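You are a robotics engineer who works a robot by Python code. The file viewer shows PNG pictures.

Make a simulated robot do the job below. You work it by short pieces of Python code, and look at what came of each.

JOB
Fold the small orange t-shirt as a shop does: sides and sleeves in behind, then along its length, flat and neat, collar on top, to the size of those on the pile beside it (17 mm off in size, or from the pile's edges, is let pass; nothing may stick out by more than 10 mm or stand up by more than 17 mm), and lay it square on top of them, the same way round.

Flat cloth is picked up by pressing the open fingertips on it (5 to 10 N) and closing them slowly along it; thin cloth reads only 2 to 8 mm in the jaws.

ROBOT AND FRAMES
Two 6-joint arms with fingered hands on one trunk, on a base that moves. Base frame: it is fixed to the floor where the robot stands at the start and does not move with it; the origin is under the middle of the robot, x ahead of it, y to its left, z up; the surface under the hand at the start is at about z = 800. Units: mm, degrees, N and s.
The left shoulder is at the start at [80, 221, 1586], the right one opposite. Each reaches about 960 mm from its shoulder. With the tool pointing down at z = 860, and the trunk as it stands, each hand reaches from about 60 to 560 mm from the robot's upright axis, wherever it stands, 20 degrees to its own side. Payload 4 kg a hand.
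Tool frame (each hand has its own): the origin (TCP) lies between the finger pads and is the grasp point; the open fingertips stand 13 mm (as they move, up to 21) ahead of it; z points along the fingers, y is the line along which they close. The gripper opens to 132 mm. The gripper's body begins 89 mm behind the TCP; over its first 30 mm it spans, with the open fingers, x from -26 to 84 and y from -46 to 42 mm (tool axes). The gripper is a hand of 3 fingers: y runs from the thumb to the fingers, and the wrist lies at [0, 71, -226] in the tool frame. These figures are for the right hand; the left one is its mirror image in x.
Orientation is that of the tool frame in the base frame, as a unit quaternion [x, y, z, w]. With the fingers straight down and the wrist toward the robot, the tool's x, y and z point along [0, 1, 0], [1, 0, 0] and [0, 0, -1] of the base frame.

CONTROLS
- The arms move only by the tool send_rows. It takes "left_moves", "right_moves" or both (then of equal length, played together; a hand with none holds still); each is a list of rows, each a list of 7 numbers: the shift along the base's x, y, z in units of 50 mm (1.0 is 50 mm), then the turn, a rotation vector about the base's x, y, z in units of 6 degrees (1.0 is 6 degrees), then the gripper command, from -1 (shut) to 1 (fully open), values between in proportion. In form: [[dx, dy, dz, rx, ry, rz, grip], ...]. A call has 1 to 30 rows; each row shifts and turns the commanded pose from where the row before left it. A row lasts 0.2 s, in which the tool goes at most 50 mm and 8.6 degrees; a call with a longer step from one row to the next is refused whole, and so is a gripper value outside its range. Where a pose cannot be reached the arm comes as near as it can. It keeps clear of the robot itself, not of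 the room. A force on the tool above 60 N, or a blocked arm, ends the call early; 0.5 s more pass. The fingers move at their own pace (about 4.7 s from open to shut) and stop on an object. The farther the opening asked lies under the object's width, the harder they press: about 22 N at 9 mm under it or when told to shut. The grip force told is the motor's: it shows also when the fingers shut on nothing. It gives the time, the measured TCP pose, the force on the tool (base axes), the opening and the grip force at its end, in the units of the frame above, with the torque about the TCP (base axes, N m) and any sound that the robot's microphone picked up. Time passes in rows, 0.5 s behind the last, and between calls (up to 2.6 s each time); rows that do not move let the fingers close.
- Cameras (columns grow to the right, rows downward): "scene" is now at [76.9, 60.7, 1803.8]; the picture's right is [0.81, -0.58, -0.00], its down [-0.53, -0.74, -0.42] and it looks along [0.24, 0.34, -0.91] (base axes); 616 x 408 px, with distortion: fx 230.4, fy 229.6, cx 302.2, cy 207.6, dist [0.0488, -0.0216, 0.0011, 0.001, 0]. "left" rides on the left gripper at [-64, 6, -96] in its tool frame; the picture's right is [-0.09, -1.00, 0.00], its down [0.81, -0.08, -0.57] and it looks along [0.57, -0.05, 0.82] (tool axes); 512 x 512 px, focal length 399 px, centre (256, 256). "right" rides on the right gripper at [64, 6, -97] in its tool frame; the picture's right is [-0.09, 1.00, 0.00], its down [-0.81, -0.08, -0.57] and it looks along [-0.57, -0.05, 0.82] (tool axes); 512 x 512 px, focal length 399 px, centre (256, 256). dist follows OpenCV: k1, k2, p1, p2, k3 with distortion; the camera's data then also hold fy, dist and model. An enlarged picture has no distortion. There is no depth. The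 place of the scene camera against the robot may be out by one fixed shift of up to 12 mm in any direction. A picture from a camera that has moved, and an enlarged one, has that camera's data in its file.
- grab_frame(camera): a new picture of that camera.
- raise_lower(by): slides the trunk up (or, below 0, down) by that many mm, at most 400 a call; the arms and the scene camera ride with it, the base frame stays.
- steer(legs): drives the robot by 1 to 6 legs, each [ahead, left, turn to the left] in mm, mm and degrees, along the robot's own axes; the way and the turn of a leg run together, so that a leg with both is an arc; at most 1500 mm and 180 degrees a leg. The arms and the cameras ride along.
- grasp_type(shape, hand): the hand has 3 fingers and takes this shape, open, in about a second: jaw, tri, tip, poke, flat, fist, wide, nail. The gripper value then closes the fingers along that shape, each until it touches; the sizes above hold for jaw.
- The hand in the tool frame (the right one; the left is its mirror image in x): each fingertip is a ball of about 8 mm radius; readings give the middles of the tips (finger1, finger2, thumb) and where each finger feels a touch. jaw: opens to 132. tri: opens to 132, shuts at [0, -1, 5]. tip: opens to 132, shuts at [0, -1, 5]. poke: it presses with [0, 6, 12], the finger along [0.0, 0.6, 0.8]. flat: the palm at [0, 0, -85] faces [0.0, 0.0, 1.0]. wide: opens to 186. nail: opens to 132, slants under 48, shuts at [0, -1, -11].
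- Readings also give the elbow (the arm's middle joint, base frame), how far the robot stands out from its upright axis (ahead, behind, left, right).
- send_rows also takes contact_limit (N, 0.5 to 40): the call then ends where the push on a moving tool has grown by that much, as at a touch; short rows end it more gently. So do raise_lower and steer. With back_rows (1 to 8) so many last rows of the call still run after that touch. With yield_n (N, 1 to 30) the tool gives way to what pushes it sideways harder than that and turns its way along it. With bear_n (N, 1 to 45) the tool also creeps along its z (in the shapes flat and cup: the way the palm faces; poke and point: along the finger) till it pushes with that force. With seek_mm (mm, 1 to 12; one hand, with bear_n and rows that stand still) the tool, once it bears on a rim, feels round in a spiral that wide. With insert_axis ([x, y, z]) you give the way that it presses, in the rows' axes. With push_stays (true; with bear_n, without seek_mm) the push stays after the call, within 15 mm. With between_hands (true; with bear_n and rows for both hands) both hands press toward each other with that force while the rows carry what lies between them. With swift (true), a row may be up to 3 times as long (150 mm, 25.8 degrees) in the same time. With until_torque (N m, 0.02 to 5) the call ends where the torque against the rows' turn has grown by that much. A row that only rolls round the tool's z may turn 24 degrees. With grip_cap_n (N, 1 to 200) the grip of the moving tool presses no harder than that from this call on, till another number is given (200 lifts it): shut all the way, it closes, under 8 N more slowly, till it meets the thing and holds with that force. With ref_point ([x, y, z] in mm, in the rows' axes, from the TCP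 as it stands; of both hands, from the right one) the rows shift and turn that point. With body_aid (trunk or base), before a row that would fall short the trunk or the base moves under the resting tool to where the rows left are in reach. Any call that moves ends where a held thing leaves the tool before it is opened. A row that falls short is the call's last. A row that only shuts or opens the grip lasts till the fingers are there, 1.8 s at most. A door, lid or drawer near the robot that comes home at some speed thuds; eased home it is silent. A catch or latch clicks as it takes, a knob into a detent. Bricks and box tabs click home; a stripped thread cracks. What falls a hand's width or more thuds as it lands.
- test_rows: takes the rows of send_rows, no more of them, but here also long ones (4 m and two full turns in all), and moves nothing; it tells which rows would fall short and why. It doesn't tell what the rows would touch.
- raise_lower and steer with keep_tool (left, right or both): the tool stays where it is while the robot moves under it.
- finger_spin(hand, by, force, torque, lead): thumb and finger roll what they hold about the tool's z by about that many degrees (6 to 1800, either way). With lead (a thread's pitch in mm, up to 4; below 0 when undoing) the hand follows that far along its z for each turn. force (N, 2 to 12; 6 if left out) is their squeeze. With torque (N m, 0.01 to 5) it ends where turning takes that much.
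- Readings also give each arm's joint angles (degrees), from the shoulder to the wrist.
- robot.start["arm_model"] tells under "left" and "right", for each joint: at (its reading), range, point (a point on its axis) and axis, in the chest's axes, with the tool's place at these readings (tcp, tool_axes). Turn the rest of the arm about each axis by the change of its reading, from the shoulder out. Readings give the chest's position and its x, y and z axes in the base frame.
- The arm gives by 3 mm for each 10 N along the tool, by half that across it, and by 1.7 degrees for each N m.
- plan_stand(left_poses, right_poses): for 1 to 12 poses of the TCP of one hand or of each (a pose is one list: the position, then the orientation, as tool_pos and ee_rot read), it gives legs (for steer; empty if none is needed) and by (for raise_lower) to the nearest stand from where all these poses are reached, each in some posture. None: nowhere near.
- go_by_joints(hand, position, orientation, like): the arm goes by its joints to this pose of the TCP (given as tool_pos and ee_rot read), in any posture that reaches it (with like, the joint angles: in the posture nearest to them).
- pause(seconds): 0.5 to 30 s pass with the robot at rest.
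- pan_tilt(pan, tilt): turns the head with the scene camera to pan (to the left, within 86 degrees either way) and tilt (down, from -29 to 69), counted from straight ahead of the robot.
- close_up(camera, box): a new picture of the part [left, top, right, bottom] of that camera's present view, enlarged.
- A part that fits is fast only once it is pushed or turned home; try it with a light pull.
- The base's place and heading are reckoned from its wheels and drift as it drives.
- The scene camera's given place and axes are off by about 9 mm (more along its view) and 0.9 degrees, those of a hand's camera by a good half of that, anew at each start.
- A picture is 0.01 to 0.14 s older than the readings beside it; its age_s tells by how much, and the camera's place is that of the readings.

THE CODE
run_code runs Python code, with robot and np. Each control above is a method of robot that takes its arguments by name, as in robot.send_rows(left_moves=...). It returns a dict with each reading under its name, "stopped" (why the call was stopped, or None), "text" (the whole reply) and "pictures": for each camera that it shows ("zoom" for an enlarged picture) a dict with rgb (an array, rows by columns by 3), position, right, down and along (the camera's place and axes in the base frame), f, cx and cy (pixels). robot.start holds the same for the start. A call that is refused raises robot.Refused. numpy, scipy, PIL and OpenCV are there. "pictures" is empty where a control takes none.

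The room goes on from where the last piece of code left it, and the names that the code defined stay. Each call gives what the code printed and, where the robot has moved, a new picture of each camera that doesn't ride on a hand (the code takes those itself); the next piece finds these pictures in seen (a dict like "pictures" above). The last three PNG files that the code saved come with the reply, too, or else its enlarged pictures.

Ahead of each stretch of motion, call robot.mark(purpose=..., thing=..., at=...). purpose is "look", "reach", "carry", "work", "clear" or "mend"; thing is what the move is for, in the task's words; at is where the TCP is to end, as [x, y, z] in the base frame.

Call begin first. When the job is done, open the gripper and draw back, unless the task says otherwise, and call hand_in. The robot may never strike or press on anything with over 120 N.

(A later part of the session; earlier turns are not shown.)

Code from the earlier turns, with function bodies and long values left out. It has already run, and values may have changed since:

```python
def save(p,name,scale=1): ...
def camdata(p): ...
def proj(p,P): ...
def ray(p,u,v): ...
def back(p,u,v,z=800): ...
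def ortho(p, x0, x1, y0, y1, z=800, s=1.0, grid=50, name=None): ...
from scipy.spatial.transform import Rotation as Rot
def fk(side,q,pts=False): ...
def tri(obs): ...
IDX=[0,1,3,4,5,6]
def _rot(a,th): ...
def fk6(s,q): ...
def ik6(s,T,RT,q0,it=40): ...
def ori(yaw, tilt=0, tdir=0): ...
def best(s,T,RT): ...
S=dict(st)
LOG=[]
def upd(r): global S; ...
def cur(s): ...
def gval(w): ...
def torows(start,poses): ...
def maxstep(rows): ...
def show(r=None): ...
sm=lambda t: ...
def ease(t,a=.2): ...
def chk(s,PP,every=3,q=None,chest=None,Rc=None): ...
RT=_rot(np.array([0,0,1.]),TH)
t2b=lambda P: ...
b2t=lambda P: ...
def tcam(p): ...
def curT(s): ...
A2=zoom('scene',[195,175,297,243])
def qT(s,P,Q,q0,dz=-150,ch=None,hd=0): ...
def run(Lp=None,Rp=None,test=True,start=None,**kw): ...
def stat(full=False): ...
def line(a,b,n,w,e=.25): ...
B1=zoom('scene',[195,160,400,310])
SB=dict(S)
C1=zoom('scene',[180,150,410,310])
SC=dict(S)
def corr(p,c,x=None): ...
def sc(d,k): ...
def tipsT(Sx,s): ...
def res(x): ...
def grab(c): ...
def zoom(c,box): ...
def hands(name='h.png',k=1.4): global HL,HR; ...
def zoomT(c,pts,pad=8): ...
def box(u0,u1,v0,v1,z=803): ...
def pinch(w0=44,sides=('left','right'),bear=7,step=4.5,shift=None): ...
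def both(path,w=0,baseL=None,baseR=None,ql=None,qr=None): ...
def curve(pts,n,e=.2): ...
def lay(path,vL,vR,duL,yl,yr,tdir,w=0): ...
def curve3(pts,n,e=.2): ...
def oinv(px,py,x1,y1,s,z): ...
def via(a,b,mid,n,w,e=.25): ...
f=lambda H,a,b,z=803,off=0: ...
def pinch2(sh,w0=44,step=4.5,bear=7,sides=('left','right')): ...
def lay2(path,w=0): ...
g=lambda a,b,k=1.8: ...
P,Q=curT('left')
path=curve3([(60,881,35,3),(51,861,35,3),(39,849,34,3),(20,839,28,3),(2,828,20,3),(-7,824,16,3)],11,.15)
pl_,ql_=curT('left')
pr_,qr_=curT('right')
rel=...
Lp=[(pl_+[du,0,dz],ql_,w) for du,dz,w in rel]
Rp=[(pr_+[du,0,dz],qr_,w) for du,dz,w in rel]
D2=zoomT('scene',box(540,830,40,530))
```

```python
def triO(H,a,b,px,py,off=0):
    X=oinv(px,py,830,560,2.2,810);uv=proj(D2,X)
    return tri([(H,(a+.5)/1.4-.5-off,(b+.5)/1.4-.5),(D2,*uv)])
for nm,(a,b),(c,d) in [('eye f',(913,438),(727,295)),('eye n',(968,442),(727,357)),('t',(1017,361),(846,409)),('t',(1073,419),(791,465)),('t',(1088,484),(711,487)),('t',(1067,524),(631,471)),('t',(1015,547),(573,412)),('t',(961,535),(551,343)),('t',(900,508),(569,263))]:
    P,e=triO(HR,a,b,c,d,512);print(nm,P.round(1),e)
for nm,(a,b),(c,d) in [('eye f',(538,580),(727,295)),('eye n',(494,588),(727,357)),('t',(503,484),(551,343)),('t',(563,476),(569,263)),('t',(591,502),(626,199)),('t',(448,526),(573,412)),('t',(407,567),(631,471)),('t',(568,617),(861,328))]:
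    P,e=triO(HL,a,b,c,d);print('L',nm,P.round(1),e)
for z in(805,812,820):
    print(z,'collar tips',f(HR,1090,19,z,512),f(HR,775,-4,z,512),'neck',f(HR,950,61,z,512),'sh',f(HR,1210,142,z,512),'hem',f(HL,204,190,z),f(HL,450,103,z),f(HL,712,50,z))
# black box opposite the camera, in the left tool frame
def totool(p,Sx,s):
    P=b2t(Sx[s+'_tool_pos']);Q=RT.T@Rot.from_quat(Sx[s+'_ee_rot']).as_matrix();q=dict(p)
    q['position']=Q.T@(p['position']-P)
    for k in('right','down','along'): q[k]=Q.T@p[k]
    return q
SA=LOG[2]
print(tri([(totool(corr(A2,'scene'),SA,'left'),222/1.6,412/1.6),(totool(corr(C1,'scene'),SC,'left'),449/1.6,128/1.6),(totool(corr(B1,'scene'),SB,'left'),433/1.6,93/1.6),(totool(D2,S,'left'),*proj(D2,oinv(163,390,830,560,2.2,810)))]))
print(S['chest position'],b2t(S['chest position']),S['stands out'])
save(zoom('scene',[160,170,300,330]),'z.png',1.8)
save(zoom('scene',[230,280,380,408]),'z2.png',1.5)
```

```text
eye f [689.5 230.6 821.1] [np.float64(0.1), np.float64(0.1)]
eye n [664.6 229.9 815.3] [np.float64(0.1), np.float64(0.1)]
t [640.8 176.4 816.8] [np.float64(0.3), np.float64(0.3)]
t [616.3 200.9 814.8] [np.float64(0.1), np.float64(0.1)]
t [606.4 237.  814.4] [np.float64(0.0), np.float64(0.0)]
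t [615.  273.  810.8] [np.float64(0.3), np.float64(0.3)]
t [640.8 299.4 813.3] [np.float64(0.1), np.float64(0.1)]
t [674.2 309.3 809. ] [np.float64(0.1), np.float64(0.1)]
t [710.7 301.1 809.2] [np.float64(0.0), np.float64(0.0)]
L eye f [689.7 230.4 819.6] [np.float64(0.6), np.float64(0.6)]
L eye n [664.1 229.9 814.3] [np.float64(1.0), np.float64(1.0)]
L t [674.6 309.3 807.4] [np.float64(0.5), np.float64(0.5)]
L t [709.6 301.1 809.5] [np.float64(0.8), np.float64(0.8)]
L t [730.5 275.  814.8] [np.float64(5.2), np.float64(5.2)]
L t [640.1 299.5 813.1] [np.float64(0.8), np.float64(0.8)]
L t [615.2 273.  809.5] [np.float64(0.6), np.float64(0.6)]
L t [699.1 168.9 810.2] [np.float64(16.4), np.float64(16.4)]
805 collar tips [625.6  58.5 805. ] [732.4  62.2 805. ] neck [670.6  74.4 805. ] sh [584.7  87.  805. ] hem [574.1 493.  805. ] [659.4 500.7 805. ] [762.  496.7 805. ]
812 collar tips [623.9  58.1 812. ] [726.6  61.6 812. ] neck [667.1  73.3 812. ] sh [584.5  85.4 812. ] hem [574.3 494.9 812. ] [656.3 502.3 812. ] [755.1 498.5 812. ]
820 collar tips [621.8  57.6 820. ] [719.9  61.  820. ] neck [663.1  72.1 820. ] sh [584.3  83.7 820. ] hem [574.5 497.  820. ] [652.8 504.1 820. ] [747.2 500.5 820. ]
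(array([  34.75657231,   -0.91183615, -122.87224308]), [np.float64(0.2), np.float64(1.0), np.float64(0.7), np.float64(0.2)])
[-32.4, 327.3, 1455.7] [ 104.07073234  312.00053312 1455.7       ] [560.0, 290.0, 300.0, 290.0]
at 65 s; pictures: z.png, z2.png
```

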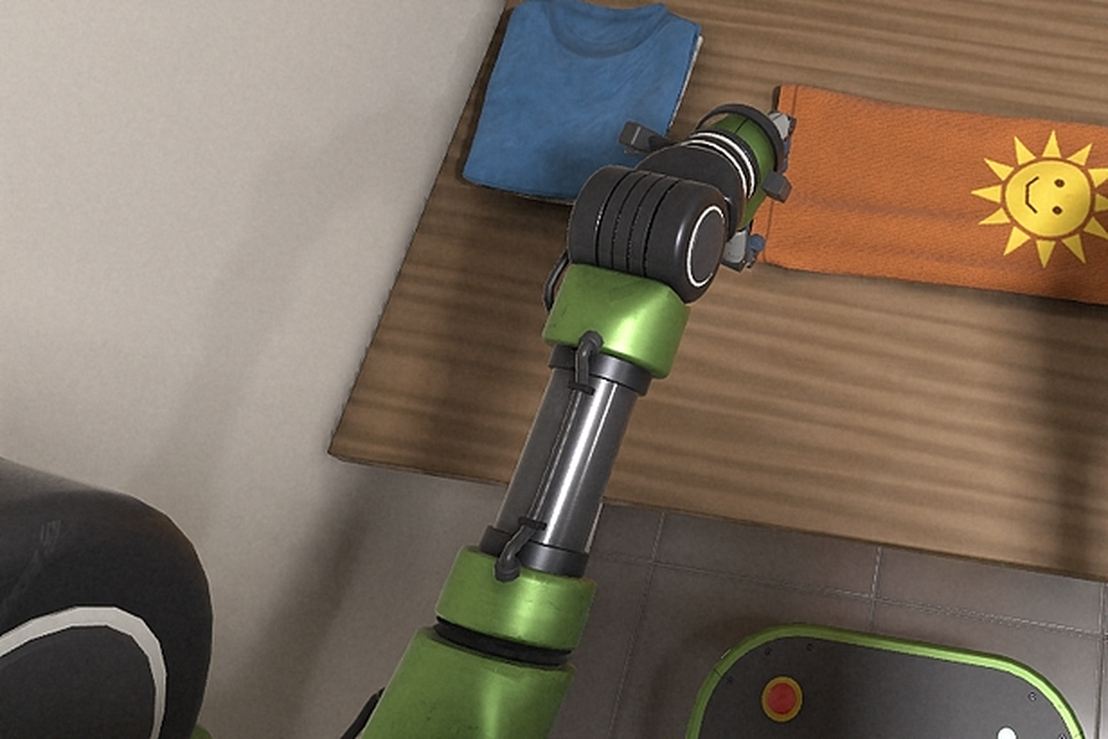

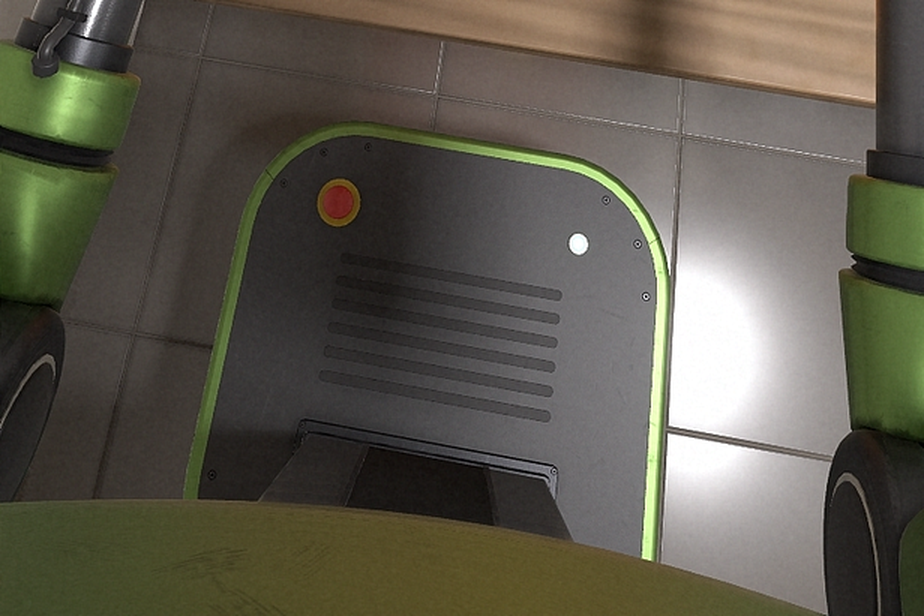

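```python
EZ=np.array([0,0,1.])
def pk(c,phi,d,tauL,tauR,lamL,lamR):
    Rp=_rot(EZ,np.radians(phi));f_=Rp@[0,-1,0];l_=Rp@[1,0,0];out=[]
    for sg,tau,lam in((1,tauL,lamL),(-1,tauR,lamR)):
        y=-sg*f_;z=-EZ;R0=np.c_[np.cross(y,z),y,z]
        R=_rot(-l_,np.radians(tau))@_rot(f_,np.radians(lam))@R0
        out.append((np.asarray(c,float)+sg*d/2*l_,R))
    return out
o=pk([0,0,0],90,120,20,20,20,20);print(o[0][1][:,2],o[0][1][:,1],o[1][1][:,2])
def spheres(s,P,R,J,w=15):
    sx=1 if s=='right' else -1;h=w/2-4;k=h*.75
    T=[(12,12+h,3,8),(-12,12+h,3,8),(0,-12-h,3,8),(12,25+h,-15,12),(-12,25+h,-15,12),(12,38+k,-43,13),(-12,38+k,-43,13),(12,32,-70,13),(-12,32,-70,13),(0,-17-h,-16,10),(0,-40-k,-41,13),(0,-35,-70,13),(0,20,-105,28),(0,-20,-105,28),(0,0,-128,32),(sx*66,6,-102,22),(sx*45,3,-120,12),(-sx*35,0,-123,17)]
    for dd,rr in((100,36),(70,40),(40,45),(0,62)): T.append((0,71-.643*dd,-226+.766*dd,rr))
    T=np.array(T,float);C=P+T[:,:3]@R.T;rad=list(T[:,3]);C=list(C)
    for t in np.linspace(.15,1,7): C.append(J[4]+(J[2]-J[4])*t);rad.append(50)
    for t in np.linspace(.2,.9,4): C.append(J[2]+(J[1]-J[2])*t);rad.append(62)
    return np.array(C),np.array(rad)
def evalpose(poses,stand,q0,w=15):
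    ch=np.array([stand[0],stand[1],stand[2]],float);Rh=_rot(EZ,np.radians(stand[3]));qs=[];es=[];sp=[]
    for s,(P,R),q in zip(('left','right'),poses,q0):
        q,e,J=ik6(s,Rh.T@(P-ch),Rh.T@R,q,60);qs.append(q);es.append(e);sp.append(spheres(s,P,R,J@Rh.T+ch,w))
    D=np.linalg.norm(sp[0][0][:,None]-sp[1][0][None],axis=2)-sp[0][1][:,None]-sp[1][1][None]
    ij=np.unravel_index(D.argmin(),D.shape);wl=802-sp[0][0][:,1]-sp[0][1]
    tb=min((c[3:,2]-r_[3:]).min() for c,r_ in sp)-800
    return qs,es,D.min(),ij,wl.min(),wl.argmin(),tb
def report(keys,stand,q0=None,every=1):
    q=q0 or [np.array([-20,20,60,50,-70,60.]),np.array([0,10,80,45,-90,80.])]
    for i,k in enumerate(keys):
        qp=q;q,e,dm,ij,wl,wi,tb=evalpose(pk(*k),stand,q)
        if i%every==0 or max(e)>1 or i==len(keys)-1: print(np.round(k[0]),np.round(k[1:]),'L',q[0].round().astype(int),'R',q[1].round().astype(int),'e',np.round(e),'gap',round(dm),tuple(map(int,ij)),'wall',round(wl),wi,'tb',round(tb),'dq',int(max(np.abs(q[0]-qp[0]).max(),np.abs(q[1]-qp[1]).max())))
    return q
keys=[([668,292,815],0,120,0,0,0,8),([672,300,930],0,120,0,0,5,18),([690,340,1040],15,120,5,10,12,28),([740,470,1070],50,120,15,30,18,32),([800,620,1070],80,120,25,45,22,32),([850,679,1055],91,120,30,48,22,32),([760,678,960],91,120,30,45,22,32),([680,676,895],91,120,28,40,22,32),([622,675,858],91,120,20,30,22,32)]
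for stand in([170,430,1585-200,0],[200,400,1585-130,0],[170,380,1585-180,10]):
    print(stand);report(keys,stand)
```

```text
[ 0.3213938   0.34202014 -0.88302222] [-9.39692621e-01  1.04326838e-16 -3.42020143e-01] [ 0.3213938   0.34202014 -0.88302222]
[170, 430, 1385, 0]
[668 292 815] [  0 120   0   0   0   8] L [-31  30  60  36 -71 114] R [ -2  -8 109  40 -91  94] e [0. 0.] gap -2 (17, 15) wall 103 32 tb 16 dq 54
[672 300 930] [  0 120   0   0   5  18] L [-31  28  82  32 -84 123] R [ -4  -9 128  39 -97 100] e [0. 0.] gap 5 (17, 15) wall 102 32 tb 129 dq 22
[ 690  340 1040] [ 15 120   5  10  12  28] L [-27  26 104  25 -89 137] R [ -11    2  138   36 -113   96] e [0. 0.] gap 12 (17, 15) wall 101 32 tb 161 dq 21
[ 740  470 1070] [ 50 120  15  30  18  32] L [-15  17 120   7 -79 153] R [ -23   15  125   27 -115   62] e [ 0. 33.] gap 16 (17, 15) wall 95 32 tb 183 dq 33
[ 800  620 1070] [ 80 120  25  45  22  32] L [ -4  13 119 -12 -65 168] R [ -30   29   99   19 -111   27] e [0. 0.] gap 8 (19, 15) wall 69 15 tb 179 dq 34
[ 850  679 1055] [ 91 120  30  48  22  32] L [  0  16 109 -21 -55 172] R [ -30   39   77   20 -101   12] e [24.  0.] gap 7 (19, 15) wall 19 15 tb 185 dq 22
[760 678 960] [ 91 120  30  45  22  32] L [  0  -3 116 -26 -44 172] R [-34  24  87  20 -97  16] e [49.  0.] gap 5 (19, 15) wall 20 15 tb 141 dq 18
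[680 676 895] [ 91 120  28  40  22  32] L [  0 -16 118 -31 -37 172] R [-38  14  92  22 -94  20] e [77.  0.] gap 5 (19, 15) wall 22 15 tb 78 dq 13
[622 675 858] [ 91 120  20  30  22  32] L [ -1 -22 120 -29 -40 172] R [-40  11  91  28 -97  25] e [66.  0.] gap 5 (19, 15) wall 23 15 tb 45 dq 5
[200, 400, 1455, 0]
[668 292 815] [  0 120   0   0   0   8] L [-30  24  58  38 -65 108] R [ -8 -12 101  39 -78  91] e [0. 0.] gap -2 (17, 15) wall 131 32 tb 16 dq 47
[672 300 930] [  0 120   0   0   5  18] L [-30  19  84  33 -79 118] R [-11 -16 122  36 -82  97] e [0. 0.] gap 5 (17, 15) wall 130 32 tb 129 dq 25
[ 690  340 1040] [ 15 120   5  10  12  28] L [-25  15 107  26 -83 132] R [-18  -9 135  30 -98  92] e [0. 0.] gap 12 (17, 15) wall 127 32 tb 229 dq 23
[ 740  470 1070] [ 50 120  15  30  18  32] L [-12   5 121  11 -70 149] R [ -29    6  123   23 -109   61] e [0. 0.] gap 16 (17, 15) wall 123 32 tb 236 dq 31
[ 800  620 1070] [ 80 120  25  45  22  32] L [  1   3 118  -9 -54 166] R [ -34   22   96   17 -101   28] e [0. 0.] gap 8 (19, 15) wall 69 15 tb 233 dq 32
[ 850  679 1055] [ 91 120  30  48  22  32] L [  5   7 108 -19 -45 172] R [-34  34  74  18 -92  13] e [24.  0.] gap 7 (19, 15) wall 19 15 tb 234 dq 22
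[760 678 960] [ 91 120  30  45  22  32] L [  6  -9 110 -24 -31 172] R [-39  21  79  19 -86  17] e [51.  0.] gap 5 (19, 15) wall 20 15 tb 141 dq 16
[680 676 895] [ 91 120  28  40  22  32] L [  6 -20 110 -32 -22 172] R [-43  13  82  21 -82  21] e [83.  0.] gap 5 (19, 15) wall 22 15 tb 78 dq 11
[622 675 858] [ 91 120  20  30  22  32] L [  8 -25 110 -27 -24 172] R [-45  10  80  27 -84  24] e [57.  0.] gap 5 (19, 15) wall 23 15 tb 45 dq 6
[170, 380, 1405, 10]
[668 292 815] [  0 120   0   0   0   8] L [-35  34  50  39 -69 106] R [  1 -13 110  38 -84  97] e [0. 0.] gap -2 (17, 15) wall 142 32 tb 16 dq 45
[672 300 930] [  0 120   0   0   5  18] L [-35  30  76  34 -83 116] R [ -2 -15 130  35 -89 103] e [0. 0.] gap 5 (17, 15) wall 141 32 tb 129 dq 25
[ 690  340 1040] [ 15 120   5  10  12  28] L [-31  27  98  29 -87 130] R [  -9   -5  141   30 -107   99] e [0. 0.] gap 12 (17, 15) wall 139 32 tb 178 dq 22
[ 740  470 1070] [ 50 120  15  30  18  32] L [-19  18 113  13 -75 148] R [ -20   10  127   24 -115   66] e [ 0. 10.] gap 16 (17, 15) wall 134 32 tb 193 dq 32
[ 800  620 1070] [ 80 120  25  45  22  32] L [ -8  16 110  -7 -59 164] R [ -25   25  101   17 -108   31] e [0. 0.] gap 8 (19, 15) wall 69 15 tb 207 dq 34
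[ 850  679 1055] [ 91 120  30  48  22  32] L [ -5  20  99 -17 -48 172] R [-24  36  80  18 -99  16] e [15.  0.] gap 7 (19, 15) wall 19 15 tb 216 dq 21
[760 678 960] [ 91 120  30  45  22  32] L [ -4   2 106 -19 -38 172] R [-29  22  87  18 -93  20] e [29.  0.] gap 5 (19, 15) wall 20 15 tb 141 dq 17
[680 676 895] [ 91 120  28  40  22  32] L [ -3 -10 109 -22 -30 172] R [-34  13  90  20 -89  24] e [39.  0.] gap 5 (19, 15) wall 22 15 tb 78 dq 12
[622 675 858] [ 91 120  20  30  22  32] L [ -2 -16 111 -19 -34 172] R [-36  10  89  27 -91  29] e [22.  0.] gap 5 (19, 15) wall 23 15 tb 45 dq 6
at 65 s; pictures: none, as the robot has not moved
```

```python
def pk(c,phi,d,tauL,tauR,lamL,lamR,yL=0,yR=0):
    Rp=_rot(EZ,np.radians(phi));f_=Rp@[0,-1,0];l_=Rp@[1,0,0];out=[]
    for sg,tau,lam,yo in((1,tauL,lamL,yL),(-1,tauR,lamR,yR)):
        y=-sg*f_;z=-EZ;R0=np.c_[np.cross(y,z),y,z]
        R=_rot(f_,np.radians(lam))@_rot(-l_,np.radians(tau))@R0@_rot(EZ,np.radians(-yo))
        out.append((np.asarray(c,float)+sg*d/2*l_,R))
    return out
keys=[([668,292,815],0,120,0,0,-4,4,-8,-6),([672,300,930],0,120,0,0,0,12,-8,-6),([690,340,1040],15,120,5,12,8,22,-8,-6),([740,470,1070],50,120,15,32,16,30,-8,-6),([800,620,1070],80,120,25,42,22,34,-10,-6),([850,679,1055],91,120,30,45,24,36,-12,-6),([760,678,960],91,120,30,42,24,36,-12,-6),([680,676,895],91,120,28,36,24,36,-12,-6),([622,675,858],91,120,20,26,23,35,-12,-6)]
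for stand in([190,400,1585-130,0],[200,350,1585-130,0],[170,400,1585-130,-10],[200,312,1585-130,0]):
    print(stand);report(keys,stand)
```

```text
[190, 400, 1455, 0]
[668 292 815] [  0 120   0   0  -4   4  -8  -6] L [-28  31  45  42 -70  99] R [ -8  -9  99  39 -78  98] e [0. 0.] gap 6 (17, 15) wall 132 32 tb 17 dq 38
[672 300 930] [  0 120   0   0   0  12  -8  -6] L [-28  25  75  38 -86 112] R [-10 -12 120  36 -85 106] e [0. 0.] gap 8 (17, 15) wall 131 32 tb 130 dq 29
[ 690  340 1040] [ 15 120   5  12   8  22  -8  -6] L [-23  20 101  33 -89 125] R [-20  -5 133  26 -98 105] e [0. 0.] gap 8 (17, 15) wall 128 32 tb 228 dq 26
[ 740  470 1070] [ 50 120  15  32  16  30  -8  -6] L [ -8   9 118  22 -76 136] R [-32   5 122  18 -97  82] e [0. 0.] gap 7 (17, 15) wall 123 32 tb 235 dq 23
[ 800  620 1070] [ 80 120  25  42  22  34 -10  -6] L [  5   5 117  12 -59 140] R [-34  21  97  24 -88  55] e [0. 0.] gap 5 (17, 15) wall 69 15 tb 236 dq 26
[ 850  679 1055] [ 91 120  30  45  24  36 -12  -6] L [  9   8 108   8 -49 140] R [-33  32  75  30 -80  40] e [0. 0.] gap 10 (17, 15) wall 19 15 tb 239 dq 22
[760 678 960] [ 91 120  30  42  24  36 -12  -6] L [ 11  -8 110  15 -35 132] R [-38  19  80  31 -73  40] e [0. 0.] gap 13 (18, 15) wall 20 15 tb 144 dq 16
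[680 676 895] [ 91 120  28  36  24  36 -12  -6] L [ 14 -19 110  22 -26 123] R [-41  11  81  34 -71  39] e [0. 0.] gap 16 (18, 15) wall 23 15 tb 80 dq 11
[622 675 858] [ 91 120  20  26  23  35 -12  -6] L [ 14 -24 110  15 -28 131] R [-43   9  79  39 -76  37] e [0. 0.] gap 17 (18, 15) wall 23 15 tb 47 dq 7
[200, 350, 1455, 0]
[668 292 815] [  0 120   0   0  -4   4  -8  -6] L [-23  24  57  41 -76  98] R [-17  -9  98  37 -72 105] e [0. 0.] gap 6 (17, 15) wall 179 32 tb 17 dq 38
[672 300 930] [  0 120   0   0   0  12  -8  -6] L [-23  20  83  38 -90 110] R [-20 -12 119  32 -79 114] e [0. 0.] gap 8 (17, 15) wall 178 32 tb 130 dq 25
[ 690  340 1040] [ 15 120   5  12   8  22  -8  -6] L [-17  16 106  36 -94 123] R [-29  -4 131  21 -95 112] e [0. 0.] gap 8 (17, 15) wall 176 32 tb 228 dq 23
[ 740  470 1070] [ 50 120  15  32  16  30  -8  -6] L [ -1   7 120  28 -79 131] R [-39   8 119  14 -95  87] e [0. 0.] gap 7 (17, 15) wall 172 32 tb 238 dq 25
[ 800  620 1070] [ 80 120  25  42  22  34 -10  -6] L [ 13   5 117  20 -61 132] R [-40  24  92  22 -84  59] e [0. 0.] gap 5 (17, 15) wall 69 15 tb 235 dq 27
[ 850  679 1055] [ 91 120  30  45  24  36 -12  -6] L [ 16   9 107  17 -50 132] R [-38  36  68  28 -75  43] e [0. 0.] gap 10 (17, 15) wall 19 15 tb 239 dq 23
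[760 678 960] [ 91 120  30  42  24  36 -12  -6] L [ 20  -8 109  28 -38 119] R [-43  23  73  29 -69  43] e [0. 0.] gap 13 (18, 15) wall 20 15 tb 144 dq 16
[680 676 895] [ 91 120  28  36  24  36 -12  -6] L [ 25 -18 109  40 -32 104] R [-47  16  75  33 -66  42] e [0. 0.] gap 16 (18, 15) wall 23 15 tb 80 dq 15
[622 675 858] [ 91 120  20  26  23  35 -12  -6] L [ 27 -23 109  33 -34 109] R [-48  14  73  39 -71  40] e [0. 0.] gap 17 (18, 15) wall 23 15 tb 47 dq 6
[170, 400, 1455, -10]
[668 292 815] [  0 120   0   0  -4   4  -8  -6] L [-17  26  54  41 -73 101] R [-18   0  89  39 -78  98] e [0. 0.] gap 6 (17, 15) wall 147 32 tb 17 dq 40
[672 300 930] [  0 120   0   0   0  12  -8  -6] L [-17  21  81  38 -88 112] R [-20  -3 111  36 -85 106] e [0. 0.] gap 8 (17, 15) wall 146 32 tb 130 dq 26
[ 690  340 1040] [ 15 120   5  12   8  22  -8  -6] L [-11  17 105  34 -91 125] R [-28   3 123  27 -98 104] e [0. 0.] gap 8 (17, 15) wall 143 32 tb 233 dq 24
[ 740  470 1070] [ 50 120  15  32  16  30  -8  -6] L [  4   6 121  24 -77 135] R [-39  13 112  19 -95  78] e [0. 0.] gap 7 (17, 15) wall 139 32 tb 237 dq 25
[ 800  620 1070] [ 80 120  25  42  22  34 -10  -6] L [ 18   3 120  15 -60 137] R [-42  29  84  26 -84  51] e [0. 0.] gap 5 (17, 15) wall 69 15 tb 233 dq 28
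[ 850  679 1055] [ 91 120  30  45  24  36 -12  -6] L [ 22   6 110  12 -50 137] R [-41  43  56  32 -74  34] e [0. 0.] gap 10 (17, 15) wall 19 15 tb 238 dq 27
[760 678 960] [ 91 120  30  42  24  36 -12  -6] L [ 25 -10 112  20 -36 127] R [-45  29  65  33 -70  34] e [0. 0.] gap 13 (18, 15) wall 20 15 tb 144 dq 16
[680 676 895] [ 91 120  28  36  24  36 -12  -6] L [ 28 -21 111  31 -28 113] R [-48  20  68  36 -70  33] e [0. 0.] gap 16 (18, 15) wall 23 15 tb 80 dq 13
[622 675 858] [ 91 120  20  26  23  35 -12  -6] L [ 30 -26 111  24 -30 120] R [-49  18  67  41 -76  31] e [0. 0.] gap 17 (18, 15) wall 23 15 tb 47 dq 7
[200, 312, 1455, 0]
[668 292 815] [  0 120   0   0  -4   4  -8  -6] L [-20  21  61  41 -80  96] R [-23  -7  96  35 -69 111] e [0. 0.] gap 6 (17, 15) wall 215 32 tb 17 dq 36
[672 300 930] [  0 120   0   0   0  12  -8  -6] L [-19  18  86  39 -94 107] R [-27  -9 117  29 -76 119] e [0. 0.] gap 8 (17, 15) wall 215 32 tb 130 dq 24
[ 690  340 1040] [ 15 120   5  12   8  22  -8  -6] L [-12  15 108  39 -96 120] R [-35  -1 128  18 -93 116] e [0. 0.] gap 8 (17, 15) wall 212 32 tb 230 dq 22
[ 740  470 1070] [ 50 120  15  32  16  30  -8  -6] L [  5   7 120  32 -81 127] R [-43  12 114  12 -93  90] e [0. 0.] gap 7 (17, 15) wall 178 21 tb 238 dq 26
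[ 800  620 1070] [ 80 120  25  42  22  34 -10  -6] L [ 18   6 116  25 -63 127] R [-43  28  86  20 -81  61] e [0. 0.] gap 5 (17, 15) wall 69 15 tb 237 dq 29
[ 850  679 1055] [ 91 120  30  45  24  36 -12  -6] L [ 21  10 105  23 -51 126] R [-40  40  60  27 -71  43] e [0. 0.] gap 10 (17, 15) wall 19 15 tb 239 dq 25
[760 678 960] [ 91 120  30  42  24  36 -12  -6] L [ 26  -5 107  35 -41 111] R [-45  28  66  28 -65  44] e [0. 0.] gap 13 (18, 15) wall 20 15 tb 144 dq 15
[680 676 895] [ 91 120  28  36  24  36 -12  -6] L [ 32 -16 107  47 -38  95] R [-49  21  67  32 -63  44] e [0. 0.] gap 16 (18, 15) wall 23 15 tb 80 dq 15
[622 675 858] [ 91 120  20  26  23  35 -12  -6] L [ 35 -20 107  40 -39  99] R [-51  19  65  39 -68  41] e [0. 0.] gap 17 (18, 15) wall 23 15 tb 47 dq 6
at 65 s; pictures: none, as the robot has not moved
```

```python
report(keys,[175,400,1585-130,0])
robot.mark(purpose='reach',thing='orange t-shirt, middle of its length',at=t2b([728,293,850]).round().tolist())
upd(robot.steer(legs=[[72,88,0]]));stat();print(S['robot x, y, heading'],b2t(S['chest position']),S['stands out'])
hands()
E1=zoomT('scene',box(540,860,40,820));ortho(E1,520,980,20,840,z=810,s=1.6,name='o1.png')
```

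```text
[668 292 815] [  0 120   0   0  -4   4  -8  -6] L [-27  35  39  43 -68  96] R [ -8  -7  96  39 -78  98] e [0. 0.] gap 6 (17, 15) wall 133 32 tb 17 dq 36
[672 300 930] [  0 120   0   0   0  12  -8  -6] L [-27  27  71  38 -85 110] R [-10 -10 118  36 -85 106] e [0. 0.] gap 8 (17, 15) wall 131 32 tb 130 dq 32
[ 690  340 1040] [ 15 120   5  12   8  22  -8  -6] L [-22  22  98  34 -89 124] R [-19  -3 130  26 -98 105] e [0. 0.] gap 8 (17, 15) wall 128 32 tb 228 dq 26
[ 740  470 1070] [ 50 120  15  32  16  30  -8  -6] L [ -8  11 115  22 -76 136] R [-31   7 120  18 -97  80] e [0. 0.] gap 7 (17, 15) wall 123 32 tb 238 dq 24
[ 800  620 1070] [ 80 120  25  42  22  34 -10  -6] L [  5   7 114  12 -59 140] R [-33  23  94  25 -87  54] e [0. 0.] gap 5 (17, 15) wall 69 15 tb 239 dq 26
[ 850  679 1055] [ 91 120  30  45  24  36 -12  -6] L [  9  11 105   8 -48 140] R [-32  34  71  31 -79  39] e [0. 0.] gap 10 (17, 15) wall 19 15 tb 239 dq 22
[760 678 960] [ 91 120  30  42  24  36 -12  -6] L [ 11  -6 108  14 -35 133] R [-37  21  77  31 -73  38] e [0. 0.] gap 13 (18, 15) wall 20 15 tb 144 dq 16
[680 676 895] [ 91 120  28  36  24  36 -12  -6] L [ 13 -17 108  20 -26 125] R [-40  13  78  35 -71  37] e [0. 0.] gap 16 (18, 15) wall 23 15 tb 80 dq 11
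[622 675 858] [ 91 120  20  26  23  35 -12  -6] L [ 13 -22 109  13 -29 133] R [-41  11  77  40 -76  35] e [0. 0.] gap 17 (18, 15) wall 23 15 tb 47 dq 7
t 67.1 stopped None
left [665.  567.1 894.3] yaw 164.1 z [ 0.28 -0.   -0.96] F [-0.8 -0.4 -0.7] w 49.8 gf 0.1 q [ -6. -15. 113.   7. -42. 167.]
   tips [[638.8, 587.6, 881.3], [632.9, 563.6, 879.2], [697.6, 557.4, 899.5]] {}
right [672.3 196.3 893.9] yaw -169.3 z [ 0.27  0.   -0.96] F [0.1 0.2 0.6] w 50.2 gf 0.1 q [ -1. -14. 112.   8. -43. 167.]
   tips [[644.5, 177.8, 880.7], [641.1, 202.0, 879.8], [706.0, 202.1, 898.8]] {}
[-5.8, 435.9, 24.1] [ 174.59941641  397.66887455 1455.7       ] [560.0, 290.0, 300.0, 300.0]
at 67 s; pictures: scene, h.png, o1.png
```

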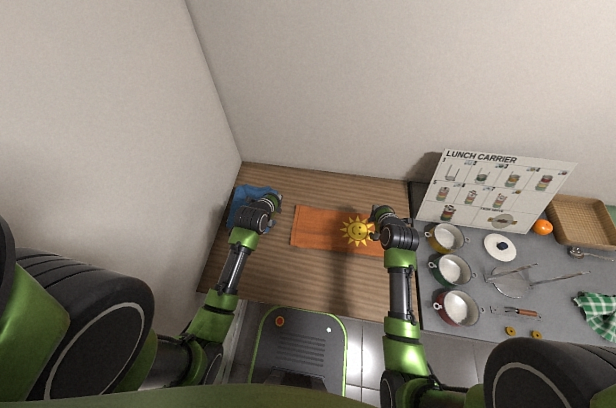

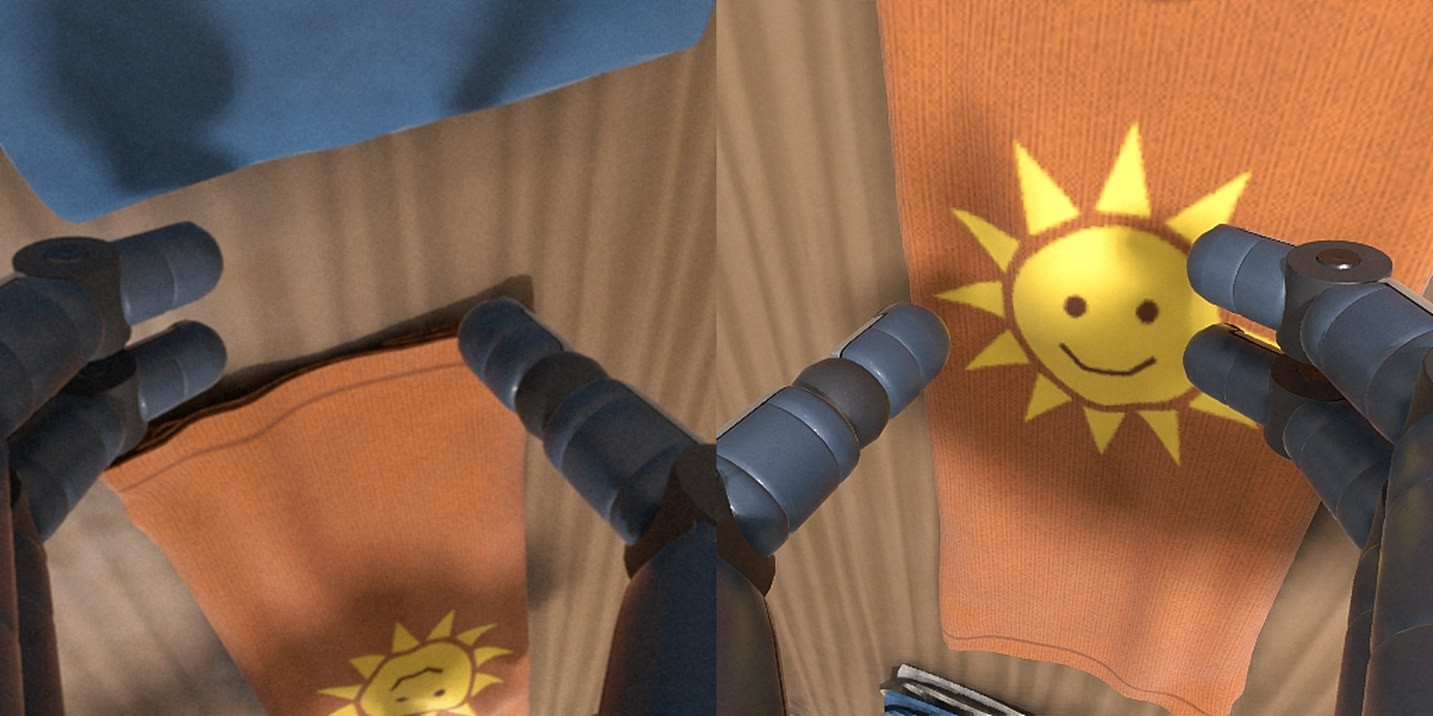

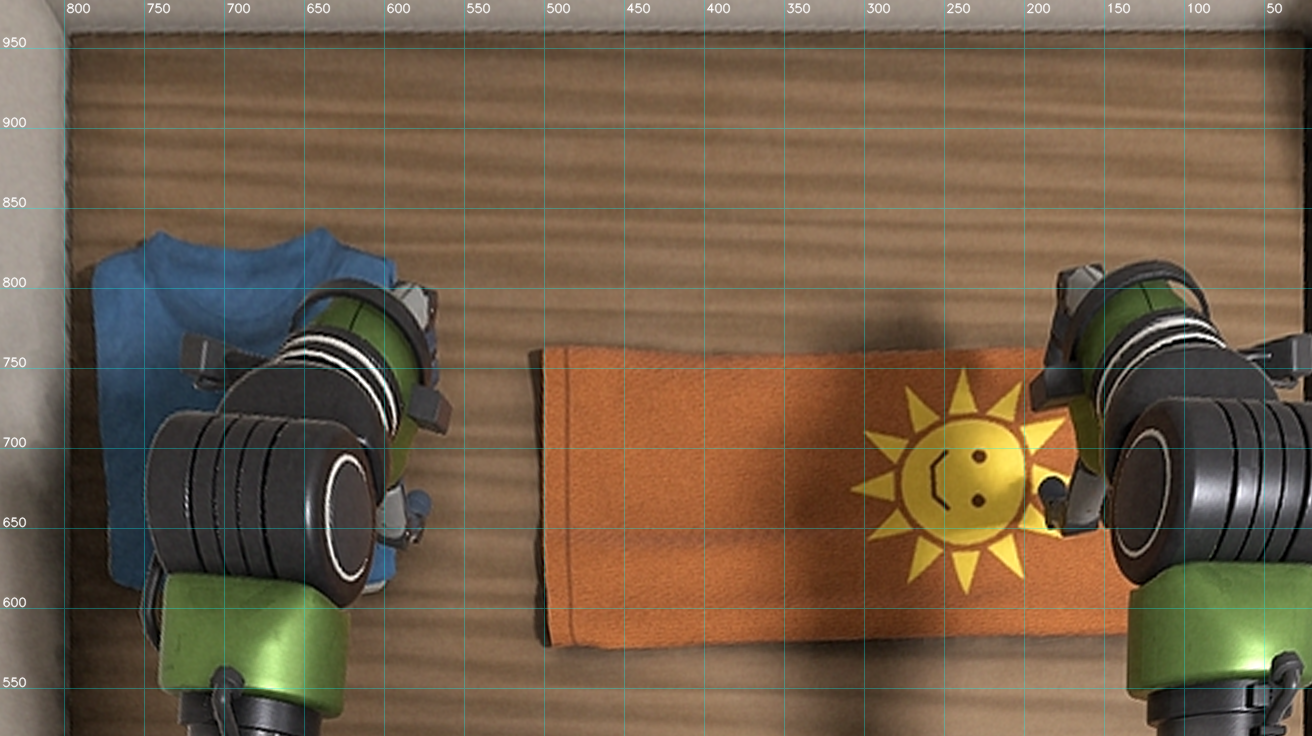

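```python
STAND=[*b2t(S['chest position']),0]
def qnow(): return [np.array(S[s+'_joint angles'])[IDX] for s in('left','right')]
def check(Lp,Rp,every=3,q=None):
    q=q or qnow();worst=[1e9,1e9,1e9,0]
    for i,(a,b) in enumerate(zip(Lp,Rp)):
        qp=q;q,e,dm,ij,wl,wi,tb=evalpose([a[:2],b[:2]],STAND,q,max(15,a[2]))
        dq=max(np.abs(q[0]-qp[0]).max(),np.abs(q[1]-qp[1]).max())
        worst=[min(worst[0],dm),min(worst[1],wl),min(worst[2],tb),max(worst[3],dq)]
        if every and i%every==0 or max(e)>1: print(i,a[0].round(),b[0].round(),q[0].round().astype(int),q[1].round().astype(int),np.round(e),'gap',round(dm),tuple(map(int,ij)),'wall',round(wl),'tb',round(tb))
    print('min gap, wall, table, max dq',np.round(worst));return q
def testT(Lp,Rp):
    a={s+'_moves':torows(cur(s),[(t2b(P),RT@Q,w) for P,Q,w in PP]) for s,PP in(('left',Lp),('right',Rp))}
    print(maxstep(a['left_moves']),maxstep(a['right_moves']));print(robot.test_rows(**a)['text'])
PH0=0.9
pre=pk([668.5,292,848],PH0,120,0,0,-4,4,-7,-7)
Lp=via(curT('left'),pre[0],[[735,430,897],[738,325,880]],15,62);Rp=via(curT('right'),pre[1],[[612,235,892],[603,280,875]],15,62)
check(Lp,Rp)
keys=[([668.5,292,815],PH0,120,0,0,-4,4,-7,-7),([672,300,930],0,120,0,0,0,12,-7,-7),([690,340,1040],15,120,5,12,8,23,-7,-7),([740,470,1070],50,120,15,32,15,30,-7,-7),([800,620,1070],80,120,25,42,21,35,-7,-7),([850,679,1055],91,120,30,42,22,35,-7,-7),([760,678,960],91,120,30,40,22,34,-7,-7),([680,676,895],91,120,28,36,22,33,-7,-7),([622,675,858],91,120,20,26,21,32,-7,-7)]
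KL=[(*pk(*k)[0],0) for k in keys];KR=[(*pk(*k)[1],0) for k in keys]
check(Lp[-1:]+KL,Rp[-1:]+KR,1)
testT(Lp+KL,Rp+KR)
```

```text
0 [668. 564. 894.] [670. 197. 894.] [ -6 -14 112   8 -43 165] [ -2 -14 112   9 -43 166] [0. 0.] gap 267 (17, 17) wall 119 tb 82
3 [703. 517. 896.] [641. 208. 894.] [ -9  -5 105  19 -51 151] [  0 -17 115  22 -49 147] [0. 0.] gap 228 (17, 17) wall 124 tb 83
6 [734. 443. 897.] [613. 233. 892.] [-14   7  93  29 -62 136] [  0 -17 116  32 -61 128] [0. 0.] gap 146 (10, 10) wall 126 tb 86
9 [738. 361. 890.] [604. 271. 881.] [-21  18  78  35 -70 123] [ -5 -13 112  36 -72 116] [0. 0.] gap 82 (17, 13) wall 129 tb 79
12 [733. 302. 860.] [606. 289. 856.] [-26  29  57  40 -74 107] [ -8  -8 104  38 -81 104] [0. 0.] gap 19 (17, 15) wall 133 tb 57
min gap, wall, table, max dq [  6. 119.  50.   8.]
0 [728. 293. 848.] [609. 291. 848.] [-27  31  51  41 -74 103] [ -8  -7 102  39 -82 102] [0. 0.] gap 6 (17, 15) wall 134 tb 50
1 [728. 293. 815.] [609. 291. 815.] [-27  34  40  43 -68  98] [ -8  -6  96  39 -78  98] [0. 0.] gap 6 (17, 15) wall 135 tb 17
2 [732. 300. 930.] [612. 300. 930.] [-27  27  72  38 -85 111] [-10 -10 118  36 -84 107] [0. 0.] gap 9 (17, 15) wall 133 tb 129
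3 [ 748.  356. 1040.] [ 632.  324. 1040.] [-22  21  98  34 -88 125] [-20  -4 131  26 -96 105] [0. 0.] gap 11 (17, 15) wall 130 tb 229
4 [ 779.  516. 1070.] [ 701.  424. 1070.] [ -7  11 115  23 -75 137] [-31   7 120  18 -96  81] [0. 0.] gap 9 (17, 15) wall 125 tb 238
5 [ 810.  679. 1070.] [ 790.  561. 1070.] [  5   7 114  11 -58 143] [-33  22  94  26 -86  54] [0. 0.] gap 8 (17, 15) wall 66 tb 239
6 [ 849.  739. 1055.] [ 851.  619. 1055.] [  9  10 105   6 -46 147] [-32  36  68  32 -81  38] [0. 0.] gap 12 (17, 15) wall 14 tb 238
7 [759. 738. 960.] [761. 618. 960.] [ 11  -6 107  12 -33 141] [-37  23  75  31 -75  39] [0. 0.] gap 12 (17, 15) wall 15 tb 143
8 [679. 736. 895.] [681. 616. 895.] [ 13 -17 108  19 -24 132] [-41  14  78  32 -72  40] [0. 0.] gap 13 (17, 15) wall 18 tb 79
9 [621. 735. 858.] [623. 615. 858.] [ 14 -22 108  11 -27 140] [-42  12  76  37 -77  38] [0. 0.] gap 12 (17, 15) wall 18 tb 47
min gap, wall, table, max dq [ 6. 14. 17. 65.]
(np.float64(166.2), np.float64(35.1)) (np.float64(162.8), np.float64(32.2))
every row is in reach
left fingertips at the last pose, as now bent (base frame): [[233.0, 932.0, 849.0], [240.0, 911.0, 840.0], [300.0, 933.0, 864.0]]
right fingertips at the last pose, as now bent (base frame): [[347.0, 832.0, 871.0], [353.0, 813.0, 857.0], [286.0, 817.0, 845.0]]
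at 67 s; pictures: scene
```

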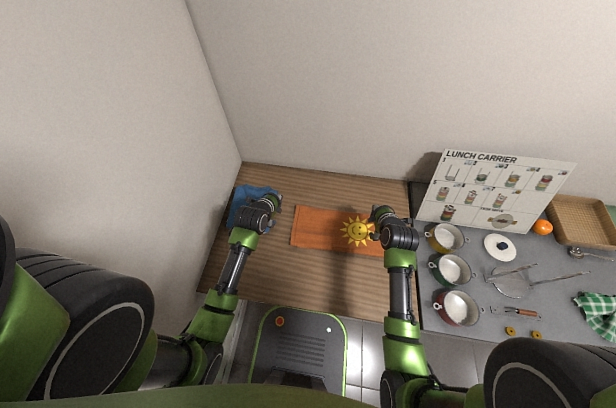

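```python
run(Lp,Rp);stat()
hands()
E2=zoomT('scene',box(540,860,40,820));ortho(E2,520,980,20,840,z=810,s=1.6,name='o1.png')
E3=zoomT('scene',box(590,830,570,805,835));ortho(E3,570,850,560,830,z=835,s=3,grid=20,name='o2.png')
```

```text
t 71.1 stopped None
left [728.9 292.9 848.1] yaw 84.0 z [-0.07 -0.   -1.  ] F [ 0.  -0.2 -0.1] w 61.4 gf 0.0 q [-27.  30.  53.  41. -74. 104.]
   tips [[744.9, 330.4, 842.1], [720.9, 332.6, 843.2], [725.0, 253.5, 844.0]] {}
right [609.2 291.4 848. ] yaw -96.1 z [ 0.07  0.   -1.  ] F [0.9 0.  1. ] w 61.4 gf 0.1 q [ -8.  -8. 103.  39. -82. 101.]
   tips [[616.9, 252.2, 844.2], [593.5, 254.1, 841.7], [614.0, 331.5, 845.1]] {}
at 71 s; pictures: scene, h.png, o1.png, o2.png
```

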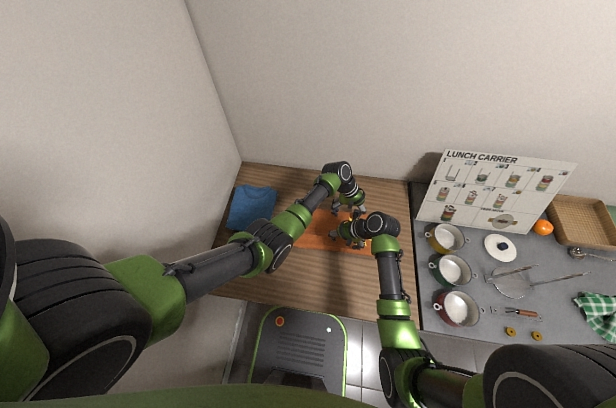

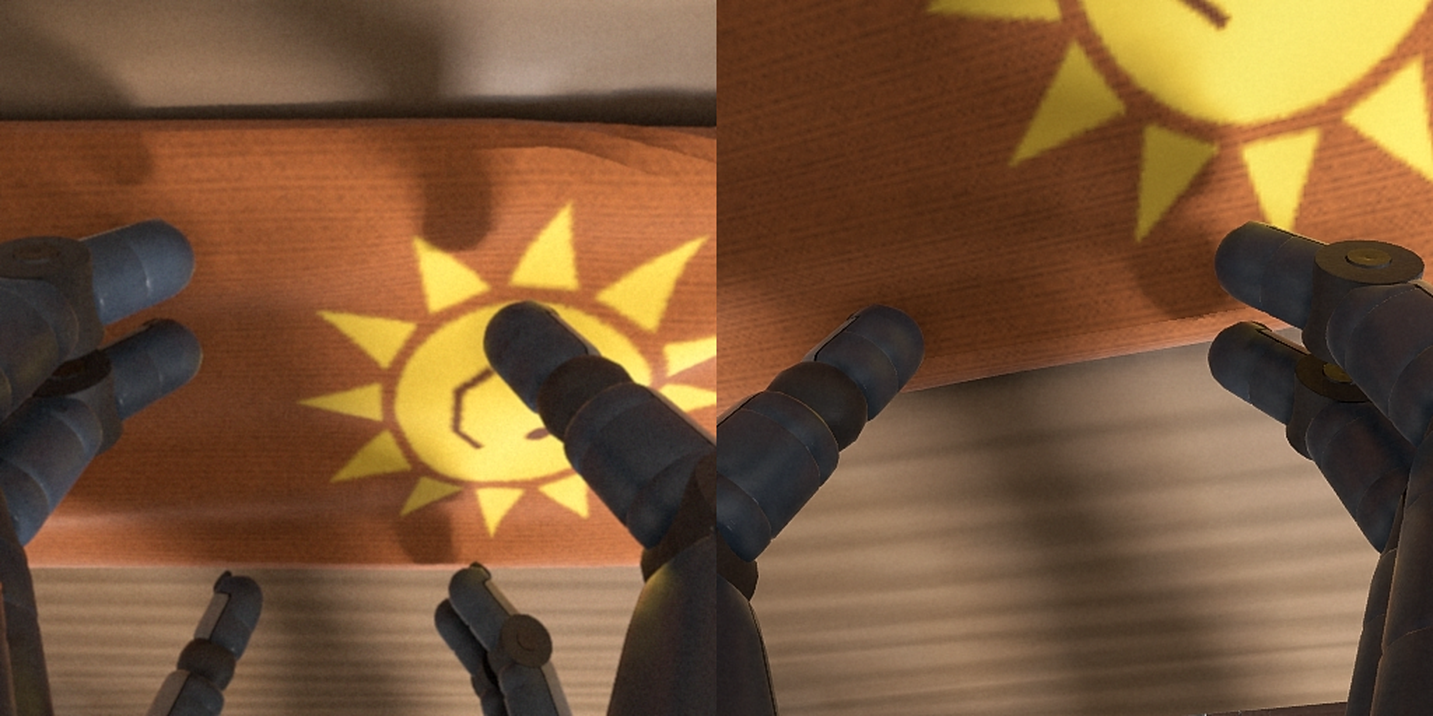

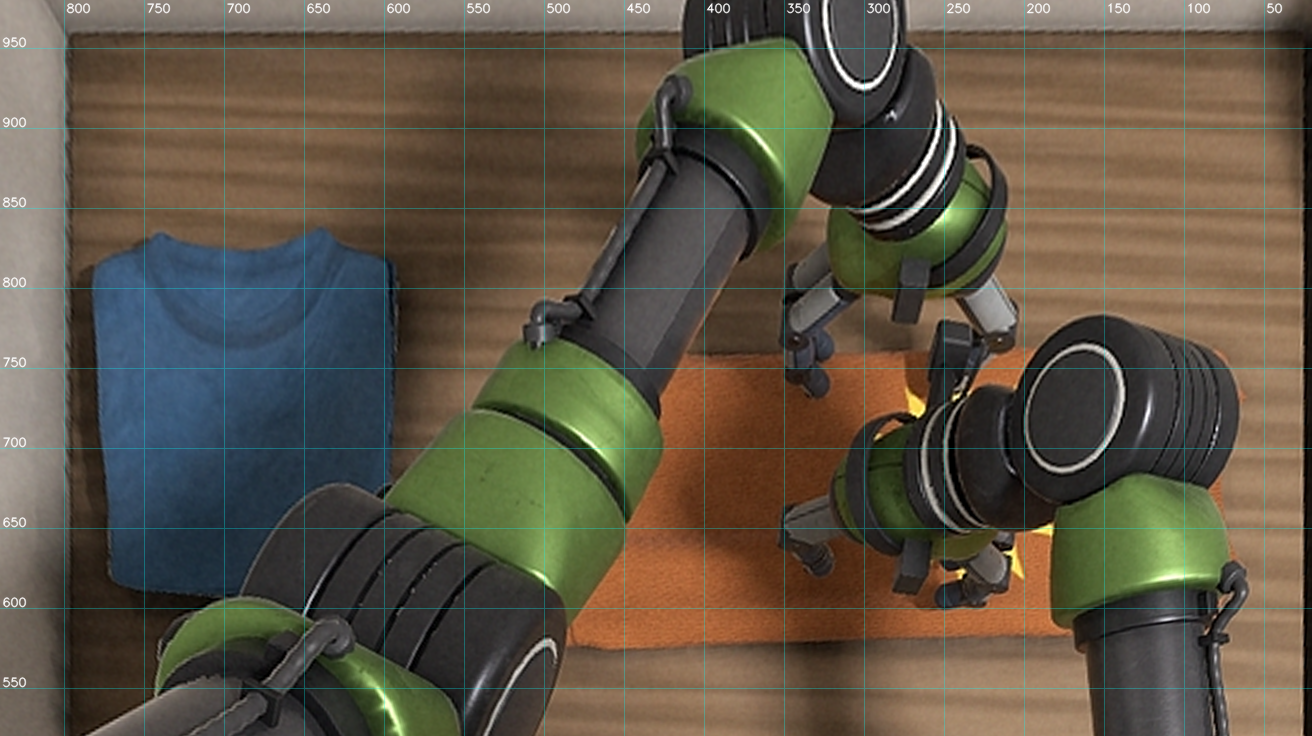

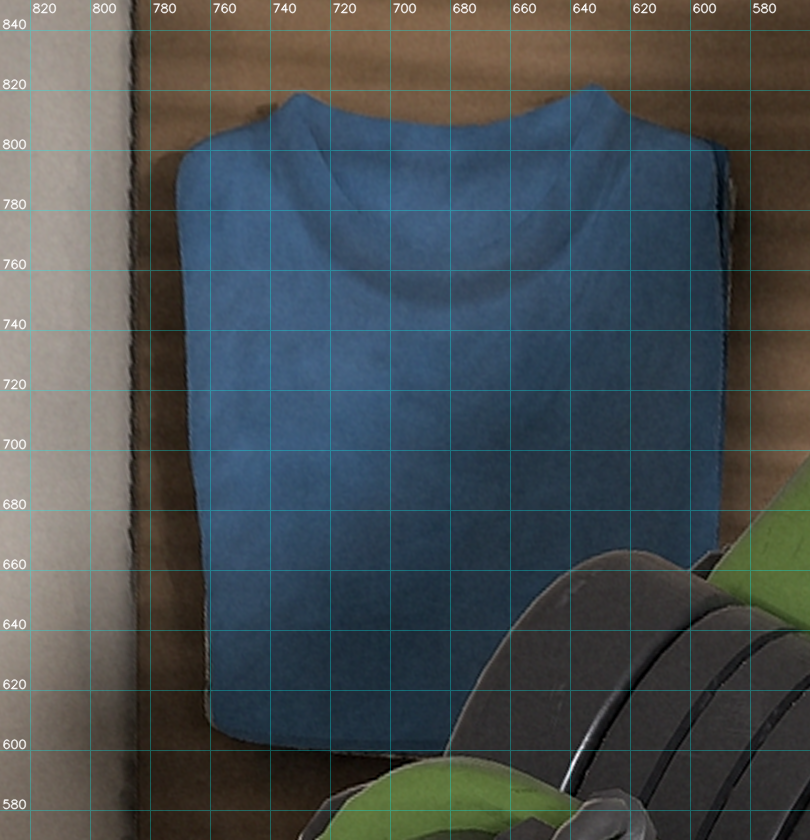

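```python
pin=pk([667.8,292,825],PH0,118,-1,1.3,-4,4,-7,-7)
run(line(curT('left'),pin[0],4,62),line(curT('right'),pin[1],4,62));stat()
z=[[0,0,0,0,0,0,gval(62)]]*5
upd(robot.send_rows(left_moves=z,right_moves=z,bear_n=8));stat()
hands()
```

```text
t 72.4 stopped None
left [726.7 293.3 824.4] yaw 83.6 z [-0.07  0.02 -1.  ] F [ 0.3 -0.7  0.4] w 61.4 gf 0.0 q [-28.  32.  46.  40. -71. 102.]
   tips [[742.9, 330.8, 819.3], [719.0, 333.2, 820.5], [722.5, 254.1, 819.3]] {}
right [608.3 292.2 825.3] yaw -95.9 z [ 0.07 -0.02 -1.  ] F [ 1.1 -0.   1.1] w 61.4 gf 0.2 q [ -9.  -7.  99.  37. -79. 100.]
   tips [[616.1, 252.9, 822.5], [592.7, 254.6, 820.1], [613.0, 332.1, 821.3]] {}
t 73.7 stopped None
left [726.7 292.7 817.6] yaw 83.6 z [-0.07  0.02 -1.  ] F [-0.9  0.9  8.8] w 61.6 gf 0.0 q [-28.  33.  43.  41. -69. 100.]
   tips [[743.0, 330.2, 812.6], [719.0, 332.5, 813.6], [722.5, 253.4, 812.6]] {}
right [608.2 291.8 819. ] yaw -96.1 z [ 0.07 -0.02 -1.  ] F [0.8 0.3 2.7] w 61.4 gf 0.2 q [ -8.  -7.  98.  37. -79. 100.]
   tips [[615.8, 252.5, 816.2], [592.5, 254.3, 813.9], [612.9, 331.8, 814.9]] {}
at 74 s; pictures: scene, h.png
```

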